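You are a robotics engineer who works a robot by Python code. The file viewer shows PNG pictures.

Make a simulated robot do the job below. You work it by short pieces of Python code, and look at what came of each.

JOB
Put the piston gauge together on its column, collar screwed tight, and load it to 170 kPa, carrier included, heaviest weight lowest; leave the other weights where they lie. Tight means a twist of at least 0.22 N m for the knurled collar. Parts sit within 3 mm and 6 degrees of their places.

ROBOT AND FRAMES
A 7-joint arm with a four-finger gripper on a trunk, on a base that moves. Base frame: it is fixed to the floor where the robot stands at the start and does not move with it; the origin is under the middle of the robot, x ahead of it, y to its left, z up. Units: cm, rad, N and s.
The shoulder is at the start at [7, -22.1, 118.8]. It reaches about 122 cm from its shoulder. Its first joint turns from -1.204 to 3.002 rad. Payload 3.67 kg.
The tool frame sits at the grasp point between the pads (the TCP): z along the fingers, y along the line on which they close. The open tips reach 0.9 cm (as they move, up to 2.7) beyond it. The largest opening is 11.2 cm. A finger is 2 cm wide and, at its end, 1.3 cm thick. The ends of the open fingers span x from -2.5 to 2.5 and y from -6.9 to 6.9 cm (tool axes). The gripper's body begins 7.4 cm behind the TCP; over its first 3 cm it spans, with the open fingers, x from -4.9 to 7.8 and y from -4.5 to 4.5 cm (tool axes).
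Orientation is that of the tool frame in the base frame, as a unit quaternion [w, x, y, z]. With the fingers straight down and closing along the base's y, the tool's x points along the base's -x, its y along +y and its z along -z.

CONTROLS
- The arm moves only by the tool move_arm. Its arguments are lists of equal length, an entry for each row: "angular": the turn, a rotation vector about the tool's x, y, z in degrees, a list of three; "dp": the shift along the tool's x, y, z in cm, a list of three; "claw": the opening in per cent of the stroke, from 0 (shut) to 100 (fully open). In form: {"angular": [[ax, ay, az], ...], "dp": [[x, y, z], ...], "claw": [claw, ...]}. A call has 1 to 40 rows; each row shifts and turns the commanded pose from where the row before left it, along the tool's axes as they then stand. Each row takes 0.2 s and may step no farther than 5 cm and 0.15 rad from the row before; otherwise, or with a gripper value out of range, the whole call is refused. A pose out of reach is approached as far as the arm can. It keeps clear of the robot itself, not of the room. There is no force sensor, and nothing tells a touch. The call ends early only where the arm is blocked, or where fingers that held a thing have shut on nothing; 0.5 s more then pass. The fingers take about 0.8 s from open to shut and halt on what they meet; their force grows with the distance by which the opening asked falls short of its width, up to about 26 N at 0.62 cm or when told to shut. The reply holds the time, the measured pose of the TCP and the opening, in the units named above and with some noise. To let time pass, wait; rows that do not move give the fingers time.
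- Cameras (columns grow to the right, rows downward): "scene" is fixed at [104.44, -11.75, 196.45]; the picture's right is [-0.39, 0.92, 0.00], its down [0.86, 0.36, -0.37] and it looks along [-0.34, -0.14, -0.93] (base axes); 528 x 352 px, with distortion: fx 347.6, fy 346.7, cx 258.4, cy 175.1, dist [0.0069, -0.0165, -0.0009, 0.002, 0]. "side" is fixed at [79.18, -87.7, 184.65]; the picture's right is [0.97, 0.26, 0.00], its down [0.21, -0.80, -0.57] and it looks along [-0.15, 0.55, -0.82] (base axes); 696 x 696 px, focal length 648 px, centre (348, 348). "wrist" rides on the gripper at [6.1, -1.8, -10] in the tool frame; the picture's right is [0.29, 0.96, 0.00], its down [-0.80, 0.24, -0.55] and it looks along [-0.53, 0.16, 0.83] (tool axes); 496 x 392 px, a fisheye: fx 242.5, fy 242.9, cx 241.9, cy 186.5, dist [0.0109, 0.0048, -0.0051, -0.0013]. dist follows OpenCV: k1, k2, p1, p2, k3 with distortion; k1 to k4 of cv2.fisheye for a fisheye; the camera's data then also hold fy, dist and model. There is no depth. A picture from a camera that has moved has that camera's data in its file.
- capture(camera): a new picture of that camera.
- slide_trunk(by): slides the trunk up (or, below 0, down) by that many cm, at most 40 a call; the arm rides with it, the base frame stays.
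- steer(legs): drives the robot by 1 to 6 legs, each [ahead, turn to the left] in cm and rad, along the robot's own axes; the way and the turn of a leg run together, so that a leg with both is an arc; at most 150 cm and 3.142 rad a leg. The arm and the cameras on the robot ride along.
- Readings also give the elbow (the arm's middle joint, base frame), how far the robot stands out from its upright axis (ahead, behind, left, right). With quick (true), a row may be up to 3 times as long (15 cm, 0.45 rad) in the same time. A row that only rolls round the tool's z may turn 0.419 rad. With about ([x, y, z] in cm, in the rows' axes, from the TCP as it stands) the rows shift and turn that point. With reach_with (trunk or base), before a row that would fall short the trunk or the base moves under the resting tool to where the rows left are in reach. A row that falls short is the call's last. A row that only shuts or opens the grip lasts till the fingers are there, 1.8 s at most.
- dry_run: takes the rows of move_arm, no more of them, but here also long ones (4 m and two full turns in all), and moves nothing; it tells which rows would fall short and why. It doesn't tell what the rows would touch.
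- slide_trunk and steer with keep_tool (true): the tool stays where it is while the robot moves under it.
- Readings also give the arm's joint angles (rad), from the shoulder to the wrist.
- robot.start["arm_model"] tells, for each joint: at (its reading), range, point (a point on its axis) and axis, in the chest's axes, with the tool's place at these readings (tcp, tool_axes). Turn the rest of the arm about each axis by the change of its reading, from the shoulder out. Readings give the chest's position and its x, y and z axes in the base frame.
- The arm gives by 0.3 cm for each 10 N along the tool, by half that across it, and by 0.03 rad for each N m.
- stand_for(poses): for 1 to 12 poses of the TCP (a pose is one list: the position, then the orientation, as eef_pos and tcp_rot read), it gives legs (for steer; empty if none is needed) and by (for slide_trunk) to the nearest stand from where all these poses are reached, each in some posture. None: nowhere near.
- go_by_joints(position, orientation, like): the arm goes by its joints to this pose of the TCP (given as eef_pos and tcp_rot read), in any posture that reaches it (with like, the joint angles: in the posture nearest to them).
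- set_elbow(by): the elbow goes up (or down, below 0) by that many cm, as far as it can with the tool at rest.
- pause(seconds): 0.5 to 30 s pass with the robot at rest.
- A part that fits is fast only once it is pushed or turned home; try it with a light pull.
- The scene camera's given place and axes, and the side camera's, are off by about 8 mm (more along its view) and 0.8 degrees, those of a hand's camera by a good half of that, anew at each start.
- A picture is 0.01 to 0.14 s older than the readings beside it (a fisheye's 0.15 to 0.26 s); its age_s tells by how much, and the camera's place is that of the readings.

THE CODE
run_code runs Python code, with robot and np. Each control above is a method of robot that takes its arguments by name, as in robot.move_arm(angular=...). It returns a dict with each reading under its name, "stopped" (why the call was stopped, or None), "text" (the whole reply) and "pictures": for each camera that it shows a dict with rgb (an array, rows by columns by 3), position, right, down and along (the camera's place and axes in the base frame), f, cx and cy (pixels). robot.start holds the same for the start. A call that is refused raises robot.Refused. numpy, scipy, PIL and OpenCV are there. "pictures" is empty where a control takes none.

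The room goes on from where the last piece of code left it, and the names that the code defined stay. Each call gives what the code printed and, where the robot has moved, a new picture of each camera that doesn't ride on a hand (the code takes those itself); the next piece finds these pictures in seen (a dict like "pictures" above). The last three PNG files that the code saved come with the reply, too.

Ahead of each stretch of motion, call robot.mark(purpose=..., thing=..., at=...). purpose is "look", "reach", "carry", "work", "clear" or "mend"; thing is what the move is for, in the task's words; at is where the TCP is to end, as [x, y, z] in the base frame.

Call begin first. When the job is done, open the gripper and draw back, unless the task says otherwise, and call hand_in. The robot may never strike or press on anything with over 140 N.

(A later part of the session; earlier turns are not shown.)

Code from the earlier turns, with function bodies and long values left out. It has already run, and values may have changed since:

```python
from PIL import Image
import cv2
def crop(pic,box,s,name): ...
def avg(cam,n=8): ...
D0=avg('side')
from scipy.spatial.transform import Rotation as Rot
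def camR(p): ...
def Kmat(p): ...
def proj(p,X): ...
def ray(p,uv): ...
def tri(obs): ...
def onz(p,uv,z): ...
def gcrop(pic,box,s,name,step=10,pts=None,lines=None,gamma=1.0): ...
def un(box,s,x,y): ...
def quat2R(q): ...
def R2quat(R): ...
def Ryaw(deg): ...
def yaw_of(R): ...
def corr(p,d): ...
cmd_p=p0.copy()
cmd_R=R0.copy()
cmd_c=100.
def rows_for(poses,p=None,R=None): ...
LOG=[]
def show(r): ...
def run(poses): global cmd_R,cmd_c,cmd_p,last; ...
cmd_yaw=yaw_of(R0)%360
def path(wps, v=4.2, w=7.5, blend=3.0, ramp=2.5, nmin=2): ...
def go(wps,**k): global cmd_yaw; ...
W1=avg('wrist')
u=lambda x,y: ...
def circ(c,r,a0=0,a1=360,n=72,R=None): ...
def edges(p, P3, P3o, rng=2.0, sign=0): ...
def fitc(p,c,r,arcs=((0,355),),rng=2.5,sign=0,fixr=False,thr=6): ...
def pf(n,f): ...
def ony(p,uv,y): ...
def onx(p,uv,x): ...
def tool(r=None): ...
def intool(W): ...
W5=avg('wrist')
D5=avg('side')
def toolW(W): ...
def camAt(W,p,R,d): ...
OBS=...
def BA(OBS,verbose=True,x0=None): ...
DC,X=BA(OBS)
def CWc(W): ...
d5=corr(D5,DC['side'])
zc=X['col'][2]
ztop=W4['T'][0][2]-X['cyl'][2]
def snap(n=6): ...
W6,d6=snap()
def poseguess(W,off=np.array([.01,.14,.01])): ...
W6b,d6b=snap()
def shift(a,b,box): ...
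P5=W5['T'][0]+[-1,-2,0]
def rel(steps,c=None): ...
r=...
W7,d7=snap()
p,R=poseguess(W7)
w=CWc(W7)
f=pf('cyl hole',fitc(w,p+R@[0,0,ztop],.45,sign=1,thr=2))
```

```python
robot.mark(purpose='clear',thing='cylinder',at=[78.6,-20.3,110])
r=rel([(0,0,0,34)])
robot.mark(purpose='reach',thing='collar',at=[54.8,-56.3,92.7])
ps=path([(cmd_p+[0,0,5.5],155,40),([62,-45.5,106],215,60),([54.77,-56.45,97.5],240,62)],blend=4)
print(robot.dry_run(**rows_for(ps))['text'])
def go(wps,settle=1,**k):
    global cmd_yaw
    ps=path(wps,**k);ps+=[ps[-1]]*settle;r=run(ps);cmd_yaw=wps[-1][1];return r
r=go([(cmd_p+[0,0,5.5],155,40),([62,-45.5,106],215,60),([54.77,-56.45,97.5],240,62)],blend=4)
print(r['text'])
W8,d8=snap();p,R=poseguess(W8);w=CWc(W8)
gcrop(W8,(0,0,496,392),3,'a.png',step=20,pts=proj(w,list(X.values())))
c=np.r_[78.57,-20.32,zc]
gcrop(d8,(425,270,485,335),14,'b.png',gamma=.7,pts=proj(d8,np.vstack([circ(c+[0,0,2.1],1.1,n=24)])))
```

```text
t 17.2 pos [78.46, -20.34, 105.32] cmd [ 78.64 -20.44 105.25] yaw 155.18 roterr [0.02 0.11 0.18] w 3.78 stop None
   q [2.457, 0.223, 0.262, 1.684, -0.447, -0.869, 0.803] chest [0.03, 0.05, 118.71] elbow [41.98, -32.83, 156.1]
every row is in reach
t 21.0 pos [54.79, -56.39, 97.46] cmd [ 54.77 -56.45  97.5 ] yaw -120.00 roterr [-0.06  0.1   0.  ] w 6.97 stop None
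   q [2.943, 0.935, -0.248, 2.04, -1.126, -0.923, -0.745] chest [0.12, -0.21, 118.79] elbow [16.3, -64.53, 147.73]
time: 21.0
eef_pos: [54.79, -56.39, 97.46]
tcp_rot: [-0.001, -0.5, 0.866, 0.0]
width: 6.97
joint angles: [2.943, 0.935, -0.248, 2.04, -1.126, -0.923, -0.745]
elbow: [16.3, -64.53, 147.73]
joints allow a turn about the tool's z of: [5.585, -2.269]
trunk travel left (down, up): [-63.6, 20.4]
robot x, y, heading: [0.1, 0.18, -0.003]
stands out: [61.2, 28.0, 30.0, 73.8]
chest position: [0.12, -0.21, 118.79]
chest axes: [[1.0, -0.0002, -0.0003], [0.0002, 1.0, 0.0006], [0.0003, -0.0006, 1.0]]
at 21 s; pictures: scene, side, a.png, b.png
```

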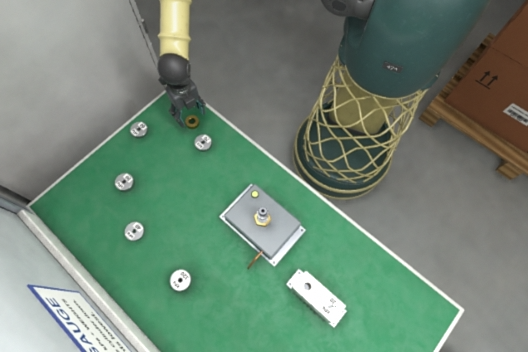

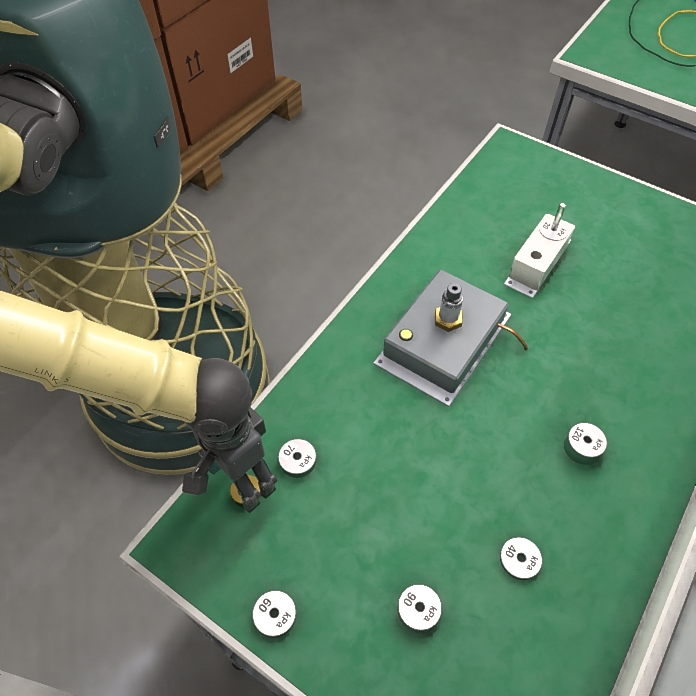

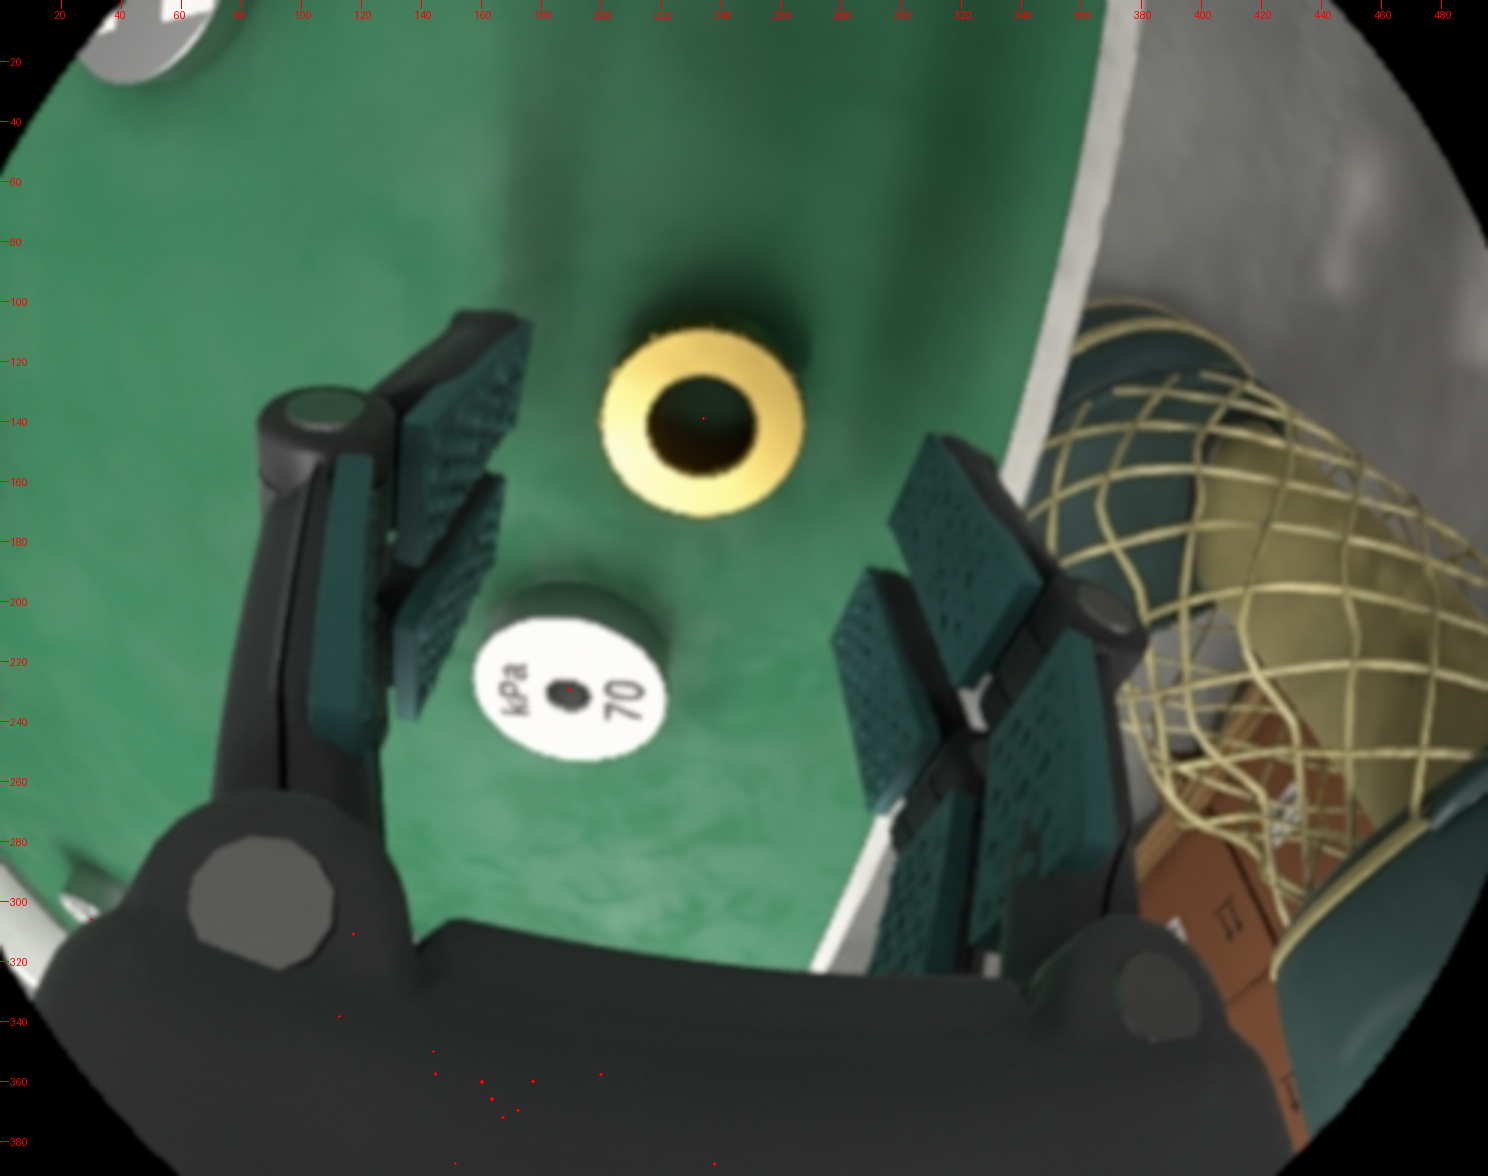

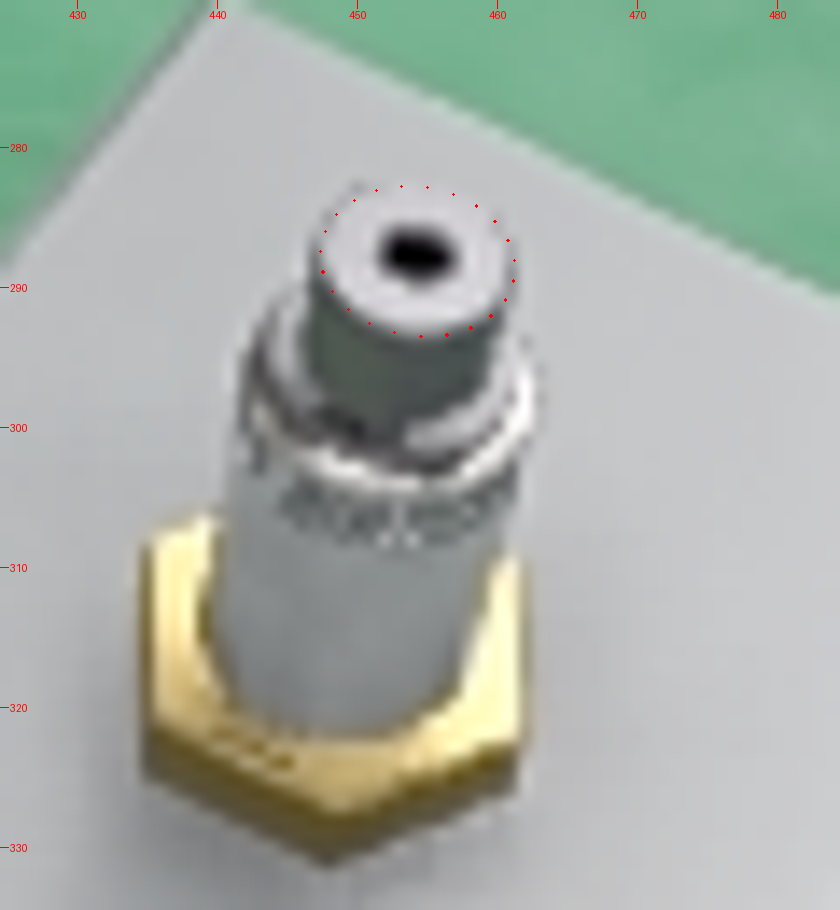

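```python
c0=onz(w,u(702,425),X['collar'][2])
f=pf('collar in',fitc(w,c0,1.25,sign=1));f2=pf('collar out',fitc(w,c0,2.3,sign=-1))
g=pf('70 in',fitc(w,onz(w,u(568,695),X['w70'][2]),.68,sign=1));g2=pf('70 out',fitc(w,g[0],2.9,sign=-1))
OBS+=[('collar','wrist',W8,proj(w,f2[0])[0],.3),('w70','wrist',W8,proj(w,g2[0])[0],.3)]
# refine the side observations by circle fits
Dc=corr(D0,DC['side'])
for n,rr in [('w70',2.9),('w60',2.9),('w90',2.9),('w40',2.9),('w120',2.9),('collar',2.3),('col',1.65)]:
    h=pf(n,fitc(Dc,X[n],rr,sign=-1));OBS=[o for o in OBS if not(o[0]==n and o[1]=='side')]+[(n,'side',D0,proj(Dc,h[0])[0],.25)]
DC,X=BA(OBS)
w=CWc(W8)
c=X['collar']
gcrop(W8,(150,85,285,260),6,'a.png',gamma=.45,pts=proj(w,np.vstack([circ(np.r_[c[:2],89.7],2.35,n=36),circ(np.r_[X['w70'][:2],89.7],2.95,n=36)])))
gcrop(W1,(15,160,80,215),14,'b.png',gamma=.7,pts=proj(CWc(W1),np.vstack([circ(np.r_[c[:2],89.7],2.35,n=36),circ(c,2.35,n=36),circ(np.r_[X['w70'][:2],89.7],2.95,n=36)])))
```

```text
collar in [ 54.863 -56.083  91.531] r 1.254 res 0.008 n 71
collar out [ 54.861 -56.08   91.531] r 2.298 res 0.007 n 71
70 in [ 60.795 -48.945  91.569] r 0.651 res 0.009 n 71
70 out [ 60.784 -48.936  91.569] r 2.916 res 0.015 n 71
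w70 [ 60.65  -49.217  91.569] r 2.885 res 0.015 n 71
w60 [ 64.569 -71.891  91.24 ] r 2.892 res 0.013 n 71
w90 [ 83.446 -66.147  91.971] r 2.896 res 0.015 n 71
w40 [ 96.138 -55.513  90.8  ] r 2.893 res 0.014 n 71
w120 [103.565 -35.391  92.948] r 2.889 res 0.016 n 71
collar [ 54.76  -56.327  91.531] r 2.274 res 0.017 n 71
col [ 78.601 -20.327 101.868] r 1.650 res 0.018 n 71
cost 35.593415852163226
[[-0.1844  0.2806  0.5415 -0.01    0.0024 -0.0014]
 [ 0.1113 -0.4283  0.5591  0.0064  0.0107  0.0025]
 [ 0.4072 -0.3738  0.5937 -0.0041  0.0068  0.0096]] [ 0.04490207 -0.05184203] cmd off [ 0.0086  0.1475  0.0101 -0.002   0.0001 -0.0002]
sd wrist [0.0571 0.0768 0.1415 0.0028 0.0026 0.0025]
col [ 78.56 -20.26 101.91] [0.06 0.07 0.16] sc(0.0,0.2) wr(0.3,0.2) si(-0.2,-0.0)
collar [ 54.8  -56.18  91.64] [0.07 0.08 0.19] sc(0.1,0.2) wr(0.0,0.3) wr(-0.1,0.0) wr(0.0,-0.0) si(0.0,-0.0)
cyl [91.48 -1.46 97.72] [0.06 0.07 0.15] si(0.0,0.2) sc(0.2,0.3) wr(0.1,-0.0) wr(-0.1,0.0) wr(0.1,-0.0)
h1 [ 81.3  -32.27  90.32] [0.08 0.09 0.17] si(0.2,-0.0) sc(-0.1,-0.3) wr(0.3,-1.0)
h2 [88.23 -4.47 90.3 ] [0.08 0.1  0.17] si(-0.1,0.0) sc(0.0,-0.0) wr(-0.1,-0.1) wr(0.0,0.2)
h3 [92.22 -5.84 90.3 ] [0.08 0.09 0.17] si(-0.0,0.1) sc(-0.1,-0.1) wr(0.0,0.0) wr(0.1,-0.0)
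h4 [75.76 -7.98 90.32] [0.11 0.1  0.17] wr(0.1,0.0) sc(0.2,-0.1)
h5 [ 88.22 -12.44  90.32] [0.06 0.1  0.17] wr(0.5,-0.1) sc(0.1,-0.2) wr(-0.2,-0.0) wr(-0.0,0.1)
hxA [ 76.2  -19.56  96.31] [0.09 0.09 0.58] wr(-0.1,0.2) wr(-0.1,-0.2)
hxB [ 78.16 -17.82  96.44] [0.13 0.07 0.59] wr(-0.0,0.0) wr(-0.0,-0.0)
hxC [ 76.64 -22.11  96.3 ] [0.1  0.14 0.58] wr(-0.1,0.4) wr(-0.1,-0.3)
lamp [ 72.34 -25.36  96.1 ] [0.06 0.07 0.18] si(-0.4,-0.1) sc(-0.3,-0.1) wr(0.1,0.1)
pipe [ 92.89 -18.9   90.4 ] [0.12 0.14 0.23] si(0.1,-0.1) sc(-0.2,-0.0) wr(-0.2,-0.6) wr(0.4,0.3)
stem [ 94.03   5.61 102.01] [0.07 0.08 0.19] wr(-0.1,-0.0) si(0.4,-0.0) wr(-0.2,0.1)
tc1 [ 40.29 -69.92  89.17] [0.2  0.17 0.4 ] si(-0.0,-0.0) sc(0.1,0.4) wr(-0.2,-0.2)
tc2 [79.81 43.01 89.17] [0.26 0.5  0.41] si(-0.2,-0.4) sc(-0.4,0.3)
w120 [103.52 -35.3   93.03] [0.08 0.12 0.24] sc(-0.0,0.0) si(-0.0,-0.0)
w40 [ 96.08 -55.39  90.93] [0.09 0.09 0.2 ] sc(-0.0,-0.1) wr(-0.1,0.2) wr(0.2,-0.1) wr(-0.1,-0.1) si(-0.0,-0.0)
w60 [ 64.57 -71.71  91.37] [0.09 0.1  0.22] sc(-0.1,0.1) wr(0.1,-0.3) wr(0.2,0.3) si(-0.0,-0.0)
w70 [ 60.7  -49.07  91.65] [0.07 0.08 0.16] sc(0.1,0.0) wr(-0.2,-0.0) wr(0.1,0.3) wr(-0.1,-0.7) wr(-0.0,-0.1) si(0.1,-0.0)
w90 [ 83.41 -66.    92.11] [0.09 0.09 0.2 ] sc(0.0,0.0) wr(0.3,0.5) wr(-0.5,-0.2) wr(-0.0,-0.1) si(0.1,0.0)
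[ 42.29 -59.15 116.94] -cmd [-0.01  0.14  0.01] [-0.07  0.01  0.12] -read [ 0.03  0.03 -0.  ] [-0.07 -0.03  0.02]
[ 78.09 -20.82 110.03] -cmd [0.09 0.18 0.03] [-0.12  0.03  0.4 ] -read [-0.04  0.01  0.01] [-0.1   0.13 -0.03]
[ 91.11  -1.57 103.44] -cmd [-0.09  0.08 -0.06] [-0.22 -0.09  0.04] -read [0.03 0.03 0.03] [ 0.12 -0.03  0.26]
[ 78.48 -20.17 111.53] -cmd [0.04 0.19 0.03] [ 0.11 -0.08 -0.58] -read [0.07 0.01 0.02] [ 0.01  0.   -0.67]
[91.35 -1.4  99.07] -cmd [-0.01  0.2   0.02] [-0.14  0.09 -0.11] -read [ 0.   -0.04 -0.01] [ 0.04 -0.04  0.02]
[91.4  -1.31 99.1 ] -cmd [0.05 0.14 0.05] [-0.23  0.03 -0.1 ] -read [-0.06 -0.   -0.02] [ 0.12 -0.01  0.1 ]
[ 54.76 -56.31  97.49] -cmd [-0.01  0.14 -0.01] [-0.15  0.07  0.01] -read [-0.01 -0.07 -0.03] [-0.03 -0.04 -0.05]
at 21 s; pictures: a.png, b.png
```

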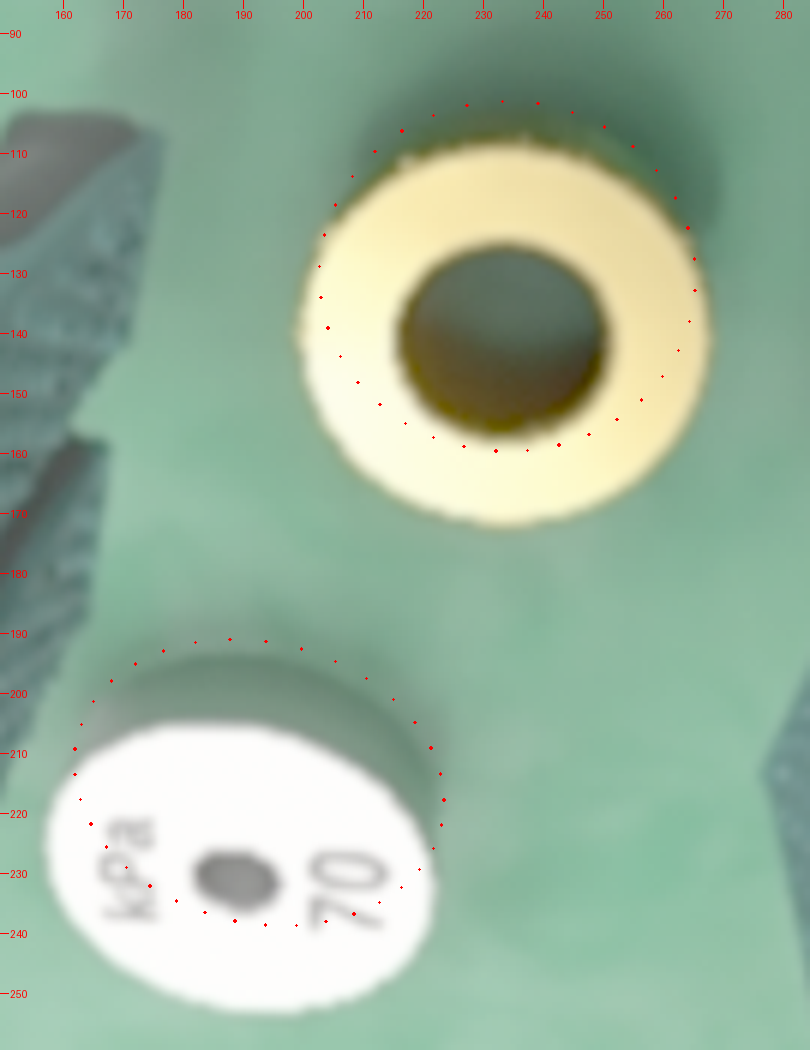

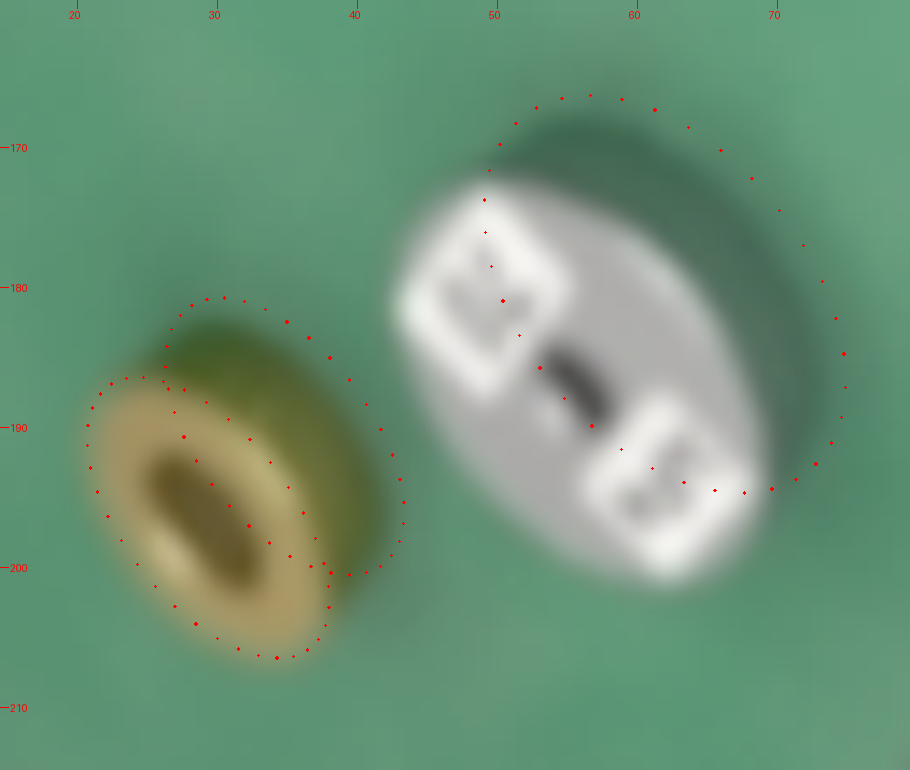

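```python
robot.mark(purpose='reach',thing='collar',at=[54.8,-56.2,93.0])
ps=path([([54.81,-56.32,93.02],240,52)],v=2);ps+=[(ps[-1][0],ps[-1][1],48),(ps[-1][0],ps[-1][1],0)]
r=run(ps)
W9,d9=snap();p,R=poseguess(W9);w=CWc(W9)
f=pf('collar in',fitc(w,X['collar'],1.25,sign=1,rng=4));print(R.T@(f[0]-p))
gcrop(W9,(140,80,330,250),6,'a.png',gamma=.7)
wp=[(cmd_p+[0,0,9],245,0),([72,-30.5,109.5],320,0),([78.56,-20.42,107.6],345,0)]
print(robot.dry_run(**rows_for(path(wp,blend=5)+[([78.56,-20.42,104.3],Ryaw(y),0) for y in range(345,-40,-30)]))['text'])
```

```text
t 23.5 pos [54.71, -56.28, 92.94] cmd [ 54.81 -56.32  93.02] yaw -119.90 roterr [ 0.31 -0.08  0.1 ] w 4.52 stop None
   q [2.834, 0.901, -0.262, 2.039, -1.119, -0.791, -0.752] chest [0.11, -0.22, 118.75] elbow [19.99, -63.39, 147.78]
collar in [ 54.815 -56.222  91.638] r 1.250 res 0.005 n 71
[-0.02147028 -0.01284967  1.29170033]
would fall short: row 31 (row 31: the arm would meet the robot's body; short by 0.0 cm and 0.07 rad; another posture of the arm reaches the last pose; with reach_with the robot looks for a place from which the rows are in reach)
at 24 s; pictures: scene, side, a.png
```

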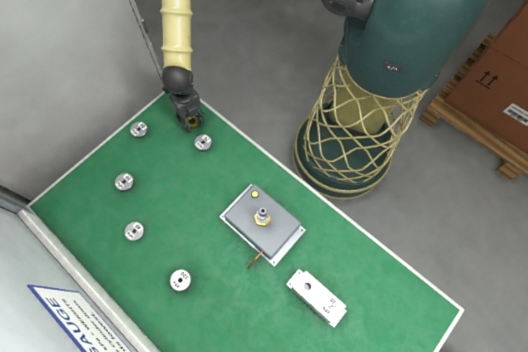

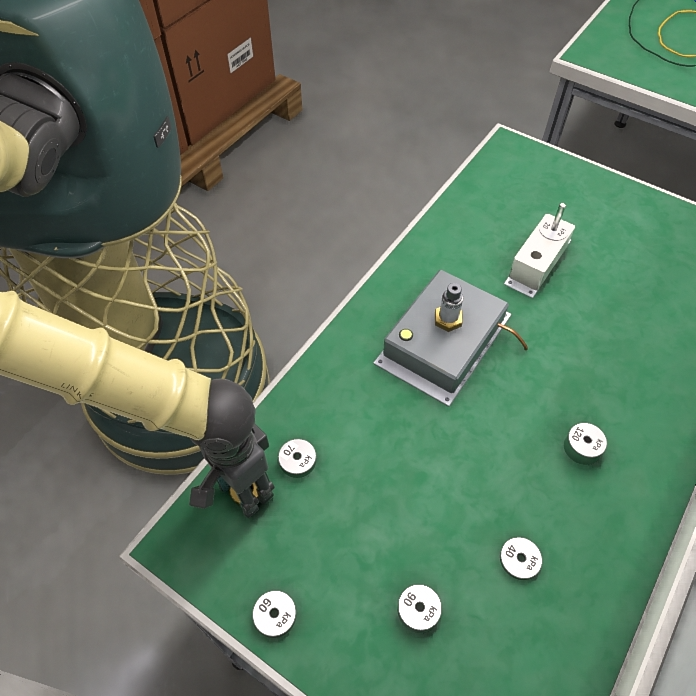

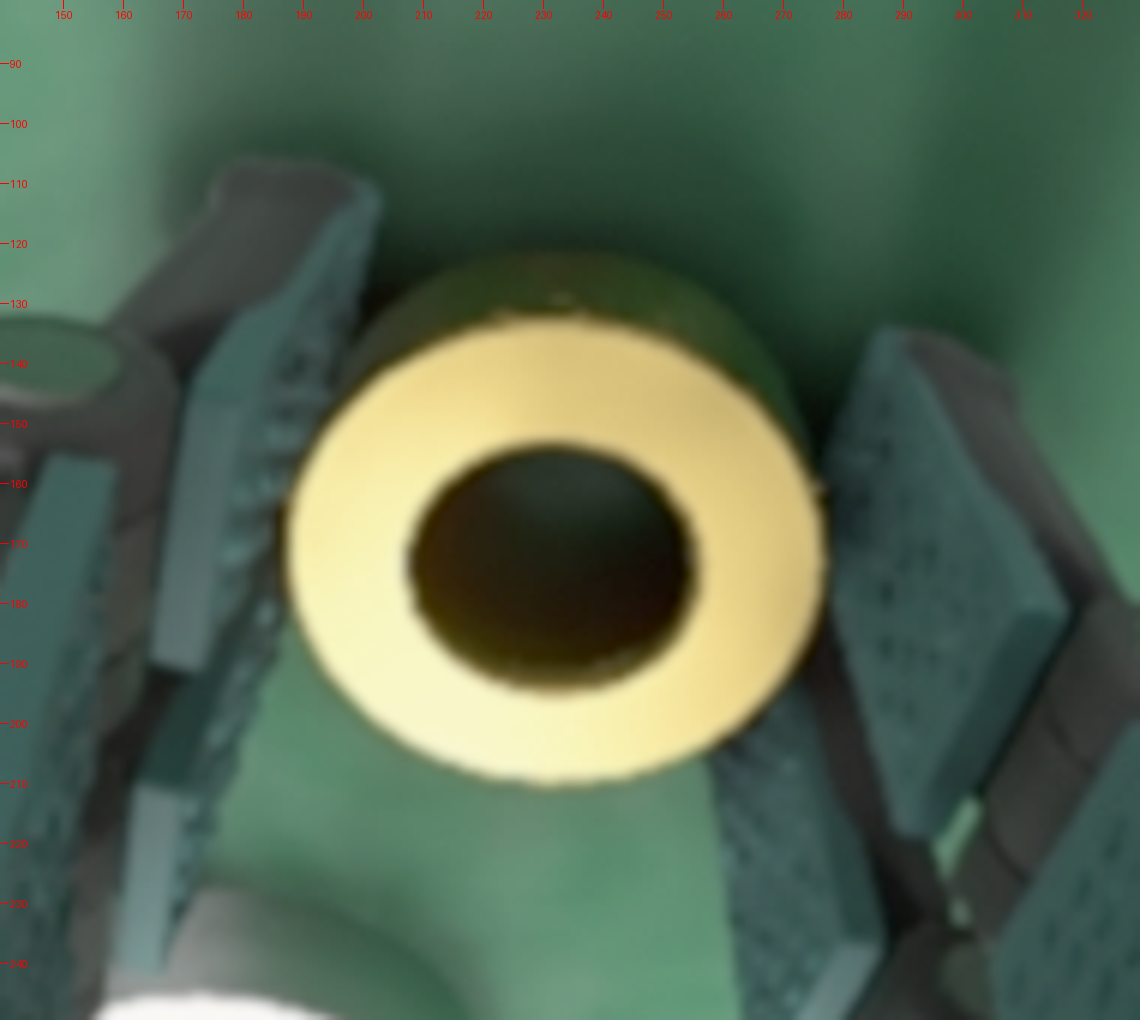

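```python
print(len(path(wp,blend=5)))
robot.mark(purpose='carry',thing='collar',at=[78.57,-20.28,104.5])
r=go(wp,blend=5)
print(r['text'])
W10,d10=snap();p,R=poseguess(W10);w=CWc(W10)
zct=1.33
f=pf('collar in',fitc(w,p+R@[0,0,zct],1.25,sign=1,rng=4));print(R.T@(f[0]-p))
COL=np.array([78.58,-20.27,101.91])
LC=[circ(COL,1.65),circ(COL+[0,0,2.1],1.1),circ(np.r_[COL[:2],96.9],1.65)]
gcrop(W10,(170,70,300,220),7,'a.png',gamma=.7,pts=proj(w,np.vstack(LC)))
gcrop(d10,(420,250,490,335),12,'b.png',gamma=.7,pts=proj(d10,np.vstack([circ(p+R@[0,0,zct],2.3),circ(p+R@[0,0,zct+1.55],2.3)])))
gcrop(W10,(0,0,496,392),3,'c.png',step=20,pts=proj(w,list(X.values())))
```

```text
18
t 24.8 pos [57.82, -52.43, 103.18] cmd [ 78.56 -20.42 107.6 ] yaw -103.49 roterr [ -0.09   0.27 -88.49] w 0.04 stop stopped in row 5: the held thing left the tool; the commanded pose is now the measured one
   q [2.906, 0.782, -0.176, 2.023, -0.934, -0.906, -1.084] chest [0.18, -0.15, 118.71] elbow [19.07, -59.36, 153.64]
time: 24.8
eef_pos: [57.82, -52.43, 103.18]
tcp_rot: [-0.001, -0.619, 0.785, 0.002]
width: 0.04
joint angles: [2.906, 0.782, -0.176, 2.023, -0.934, -0.906, -1.084]
elbow: [19.07, -59.36, 153.64]
joints allow a turn about the tool's z of: [5.76, -2.094]
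trunk travel left (down, up): [-63.5, 20.5]
robot x, y, heading: [0.1, 0.18, -0.003]
stands out: [64.1, 28.0, 30.0, 68.4]
chest position: [0.18, -0.15, 118.71]
chest axes: [[1.0, -0.0004, -0.001], [0.0004, 1.0, 0.0009], [0.001, -0.0009, 1.0]]
stopped in row 5: the held thing left the tool; the commanded pose is now the measured one
time: 24.8
eef_pos: [57.82, -52.43, 103.18]
tcp_rot: [-0.001, -0.619, 0.785, 0.002]
width: 0.04
joint angles: [2.906, 0.782, -0.176, 2.023, -0.934, -0.906, -1.084]
elbow: [19.07, -59.36, 153.64]
joints allow a turn about the tool's z of: [5.76, -2.094]
trunk travel left (down, up): [-63.5, 20.5]
robot x, y, heading: [0.1, 0.18, -0.003]
stands out: [64.1, 28.0, 30.0, 68.4]
chest position: [0.18, -0.15, 118.71]
chest axes: [[1.0, -0.0004, -0.001], [0.0004, 1.0, 0.0009], [0.001, -0.0009, 1.0]]
stopped in row 5: the held thing left the tool; the commanded pose is now the measured one
collar in [ 67.988 -36.273 104.077] r 1.329 res 0.016 n 15
[-0.18259185  0.04668312  1.33027016]
at 25 s; pictures: scene, side, a.png, b.png, c.png
```

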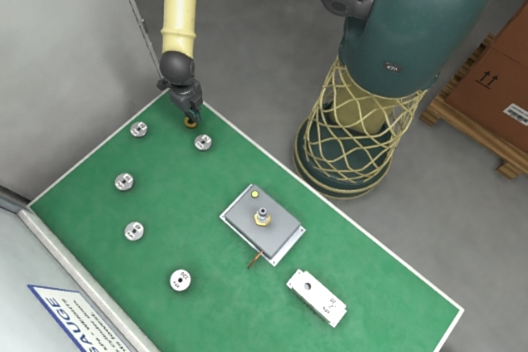

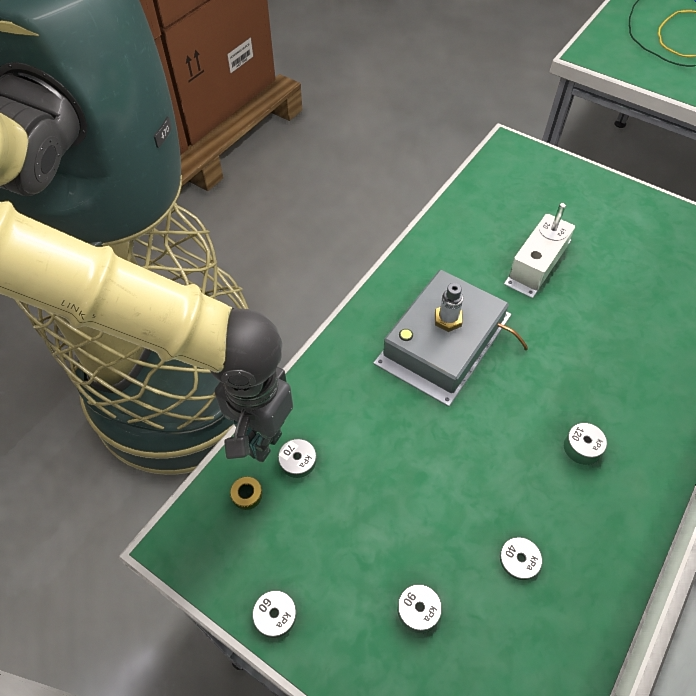

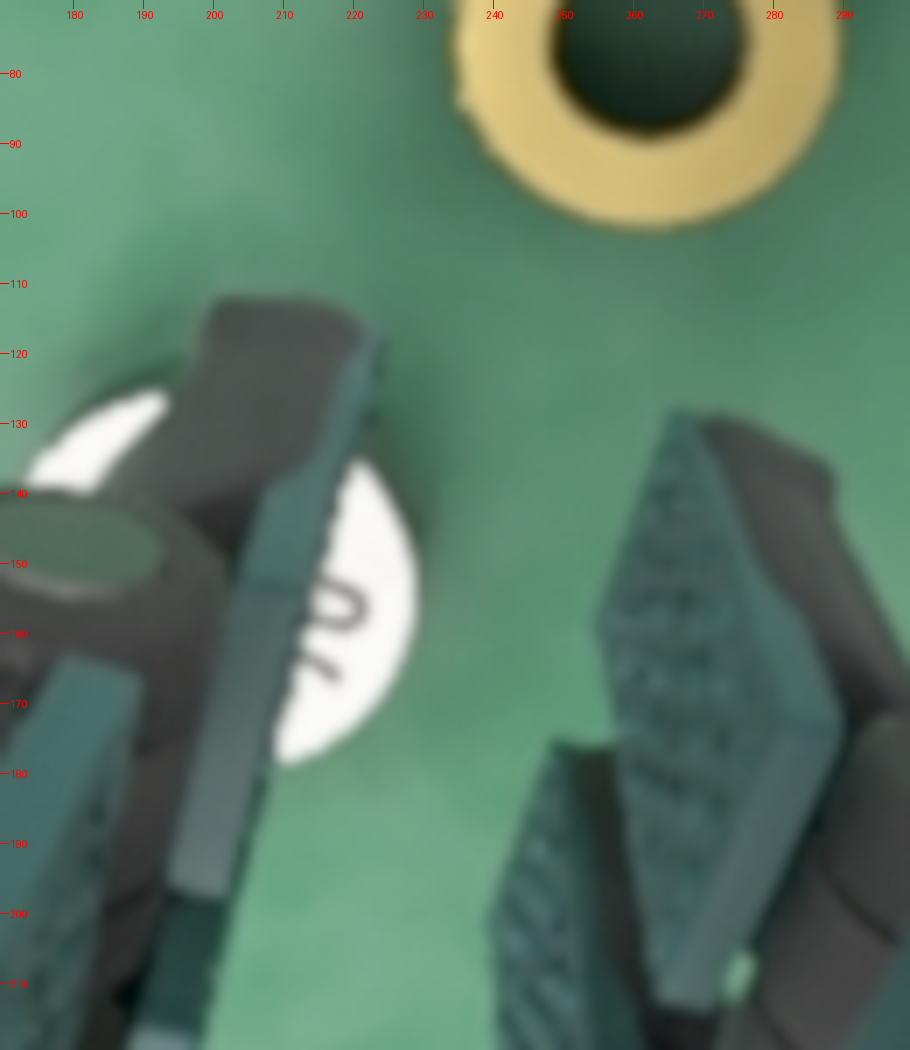

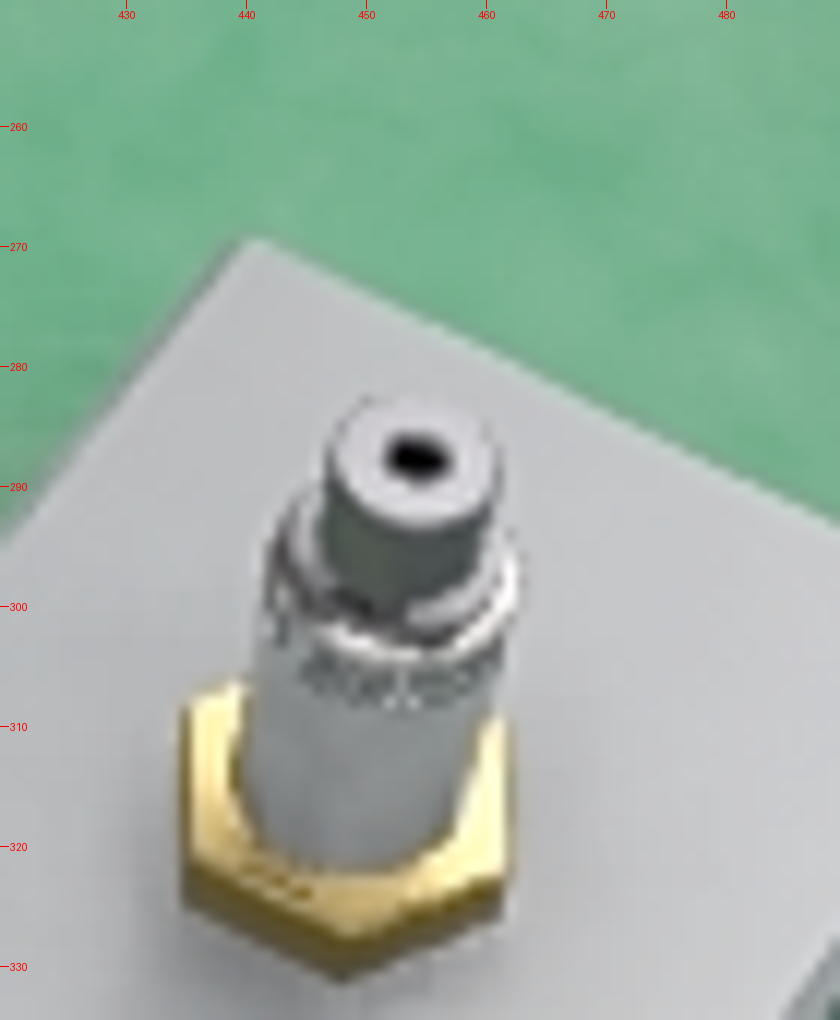

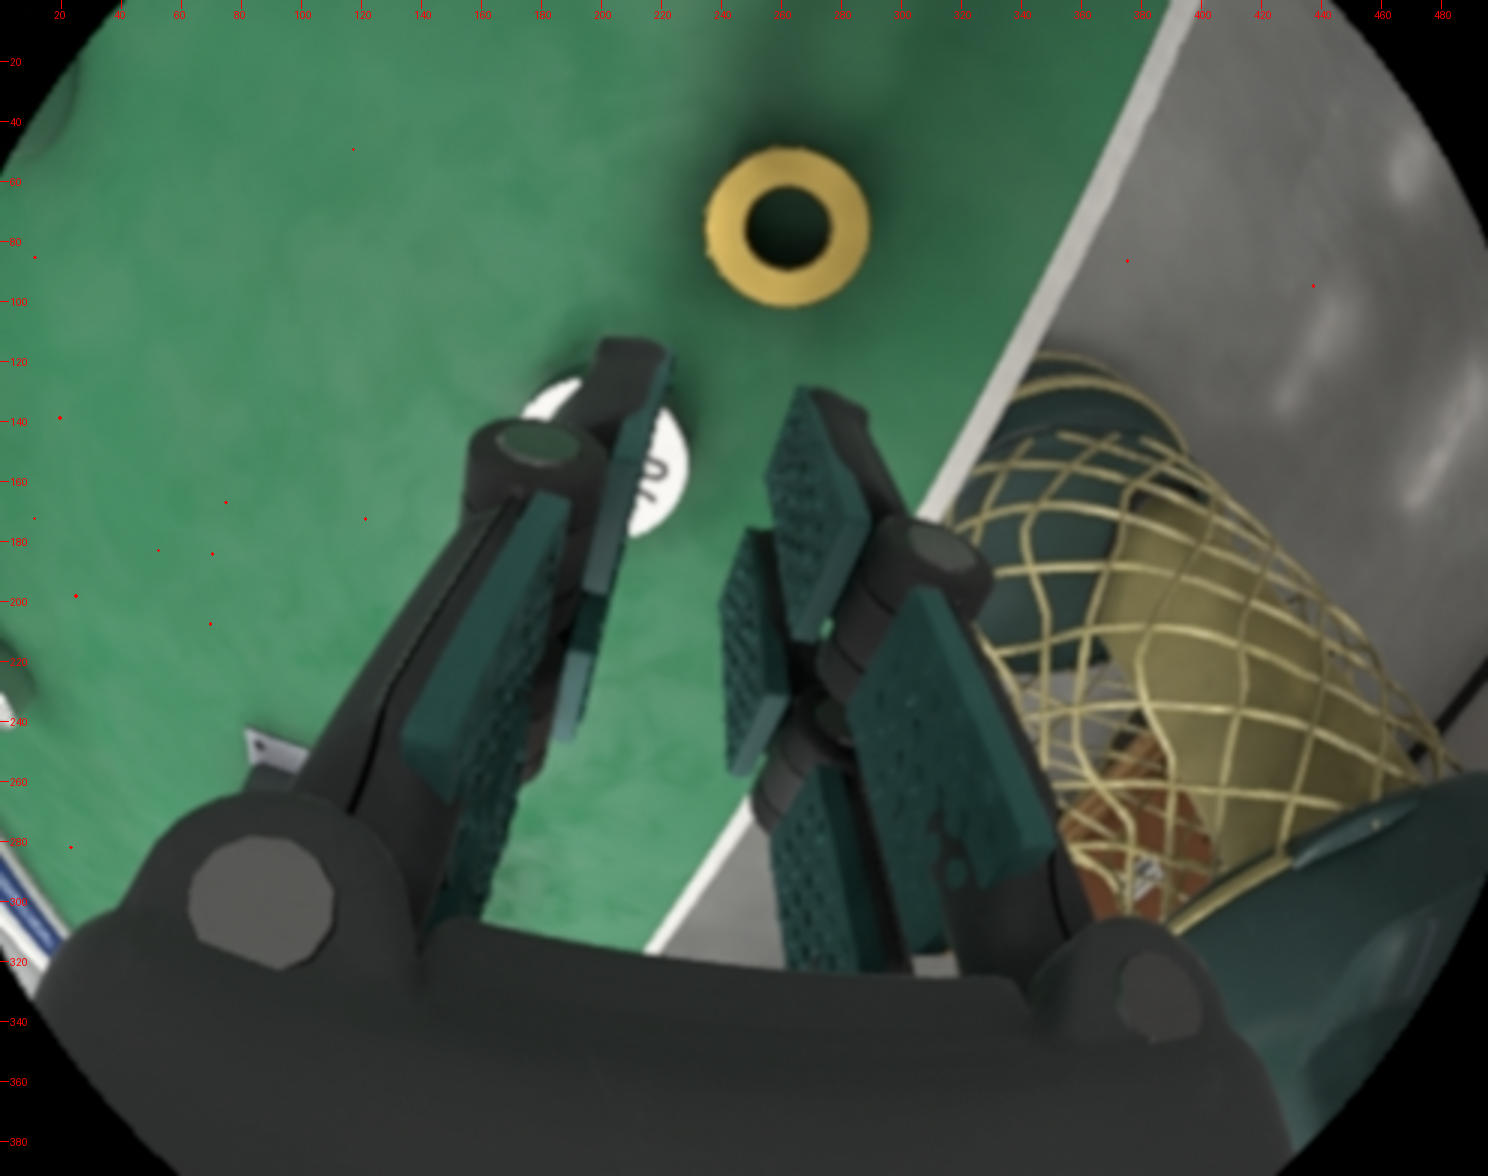

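```python
def resync(r):
    global cmd_p,cmd_R,cmd_yaw
    cmd_p,cmd_R=tool(r);cmd_yaw=yaw_of(cmd_R)%360
resync(last)
W11,d11=snap();S11=avg('scene');print(W11['age_s'],toolW(W11)[0],yaw_of(toolW(W11)[1]))
w=CWc(W11)
f=pf('collar in',fitc(w,onz(w,u(788,228),91.64),1.25,sign=1,rng=4));f2=pf('collar out',fitc(w,f[0],2.3,sign=-1,rng=4))
h=pf('side',fitc(d11,f[0],2.3,sign=-1,rng=3))
pf('70 side',fitc(d11,X['w70'],2.9,sign=-1,rng=3));print(X['w70'])
gcrop(W11,(130,30,340,280),4,'a.png',gamma=.7)
gcrop(d11,(200,380,330,520),7,'b.png',gamma=.7)
im=Image.new('RGB',(1400,900));im.paste(gcrop(d9,(205,440,285,530),10,None,gamma=.6),(0,0));im.paste(gcrop(S11,(160,60,220,150),10,None,gamma=.6),(800,0));im.save('c.png')
```

```text
0.195 [ 57.67324791 -52.53680028 103.20379243] -103.63660857711388
collar in [ 55.538 -56.159  91.64 ] r 1.222 res 0.009 n 71
collar out [ 55.53  -56.158  91.64 ] r 2.288 res 0.008 n 71
side [ 54.979 -56.5    91.64 ] r 2.266 res 0.015 n 71
70 side [ 60.681 -49.085  91.654] r 2.873 res 0.016 n 71
[ 60.69703171 -49.07227823  91.65413425]
at 25 s; pictures: a.png, b.png, c.png
```

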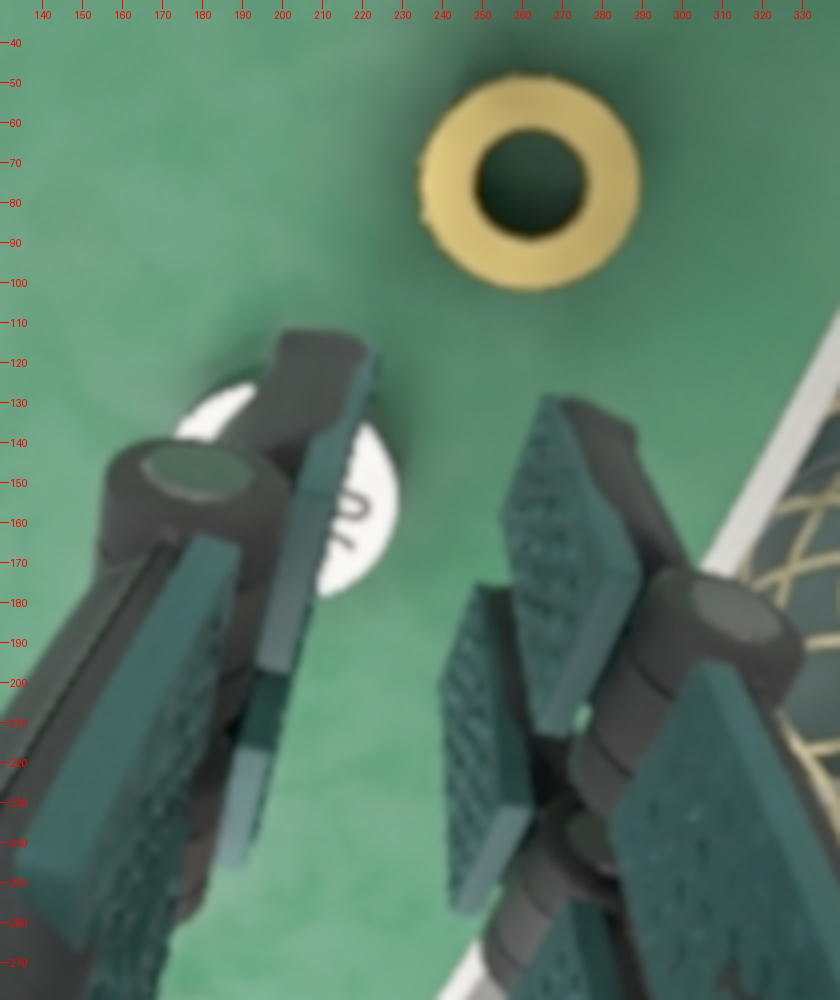

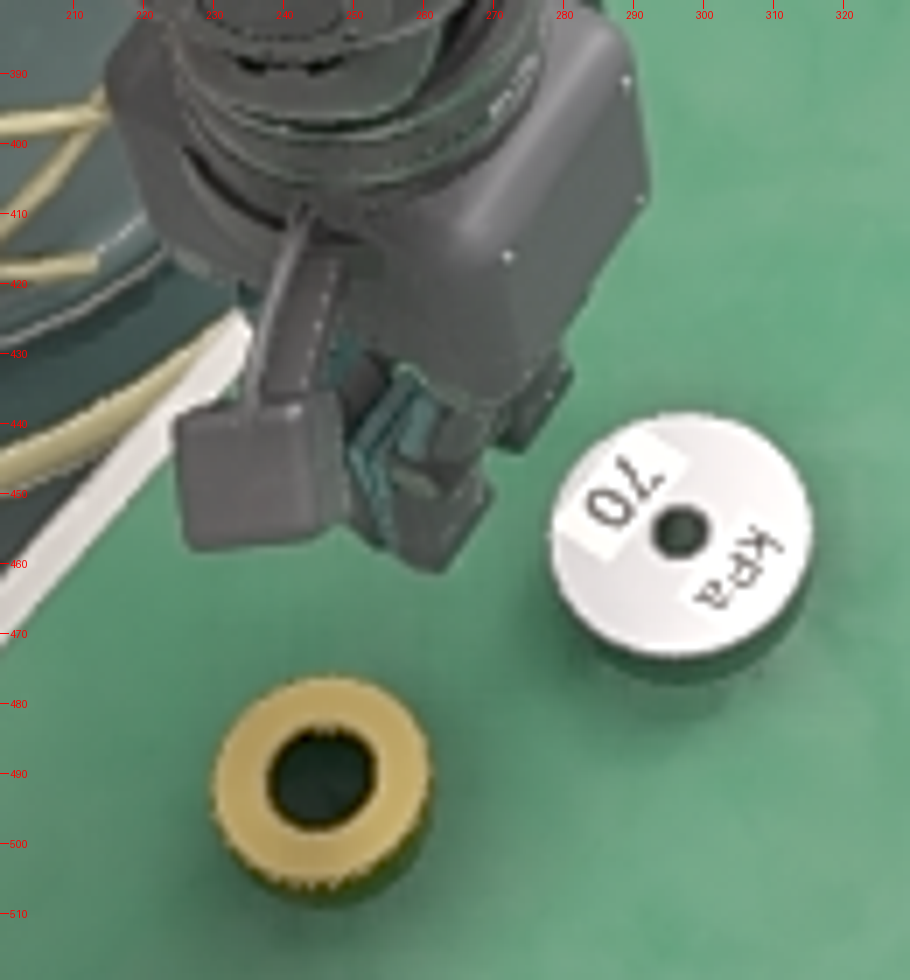

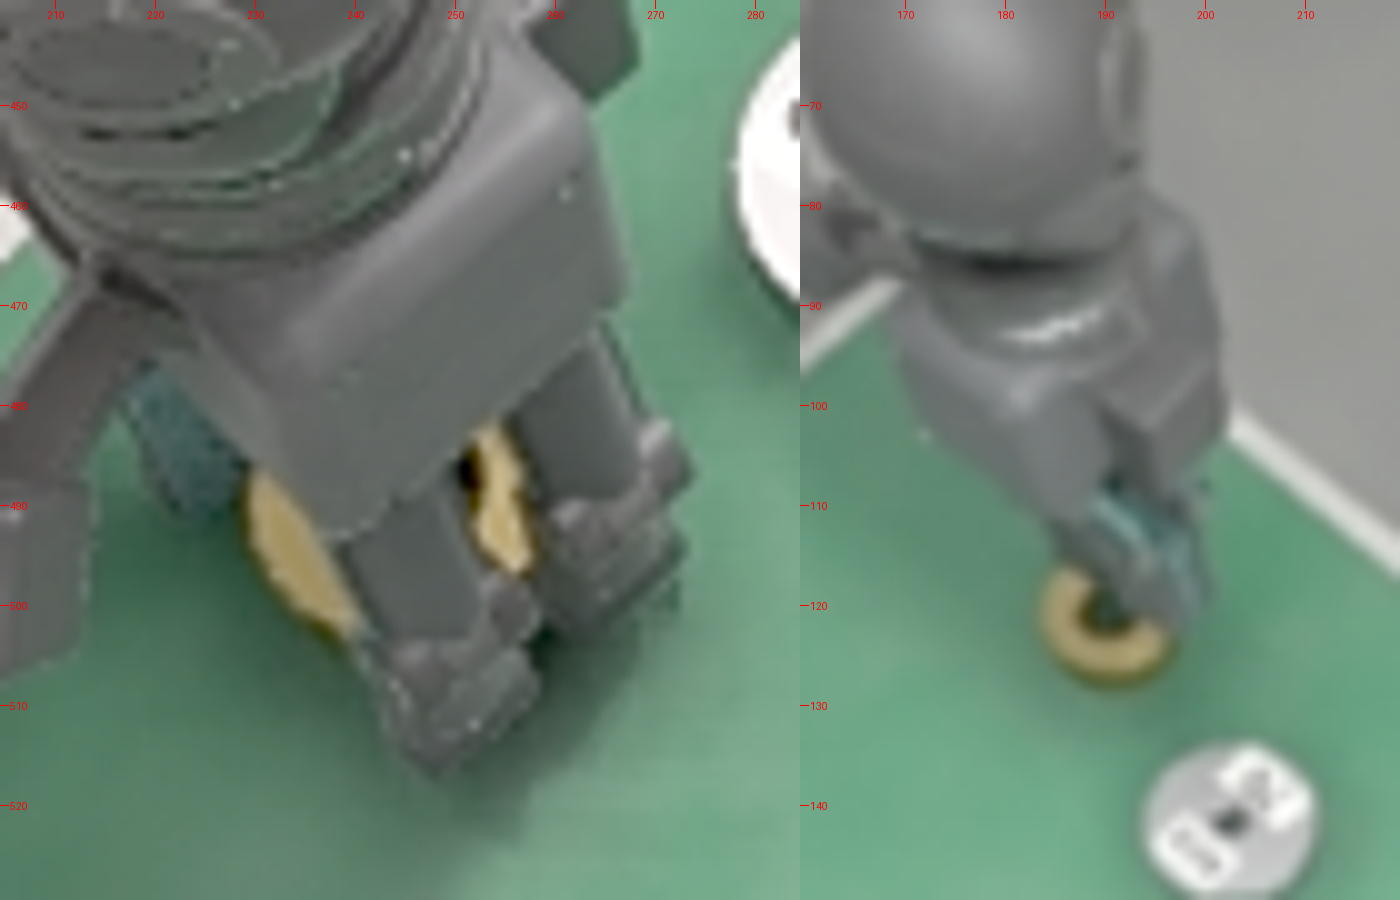

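```python
def run(poses):
    global cmd_p,cmd_R,cmd_c,last
    for i in range(0,len(poses),40):
        ch=poses[i:i+40]
        r=robot.move_arm(**rows_for(ch)); cmd_p=np.array(ch[-1][0],float);cmd_R=ch[-1][1];cmd_c=ch[-1][2];last=r
        LOG.append((cmd_p.copy(),cmd_R.copy(),cmd_c,{k:v for k,v in r.items() if k!='pictures'}))
        show(r)
        if r['stopped']: print(r['text']);resync(r);break
    return r
def go(wps,settle=1,**k):
    global cmd_yaw
    ps=path(wps,**k);ps+=[ps[-1]]*settle;r=run(ps)
    if not r['stopped']:cmd_yaw=wps[-1][1]
    return r
robot.mark(purpose='mend',thing='collar',at=[54.98,-56.5,92.9])
r=go([([54.98,-56.5,97.5],250,66),([54.98,-56.5,93.15],250,56)],v=2.5,blend=2)
W12,d12=snap();p,R=poseguess(W12,np.zeros(3));w=CWc(W12)
f=pf('collar in',fitc(w,[54.98,-56.5,91.64],1.25,sign=1,rng=4));print(R.T@(f[0]-p),f[0]-p)
gcrop(W12,(140,80,330,250),6,'a.png',gamma=.55)
```

```text
t 27.0 pos [54.92, -56.64, 93.24] cmd [ 54.98 -56.5   93.15] yaw -109.79 roterr [ 0.07 -0.09  0.21] w 6.25 stop None
   q [2.803, 0.833, -0.286, 2.032, -1.038, -0.728, -0.986] chest [0.06, -0.05, 118.81] elbow [21.66, -61.13, 150.1]
collar in [ 54.972 -56.537  91.64 ] r 1.248 res 0.006 n 69
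[ 0.07333712 -0.00577593  1.52175206] [-0.016369   -0.07007703 -1.5218286 ]
at 27 s; pictures: scene, side, a.png
```

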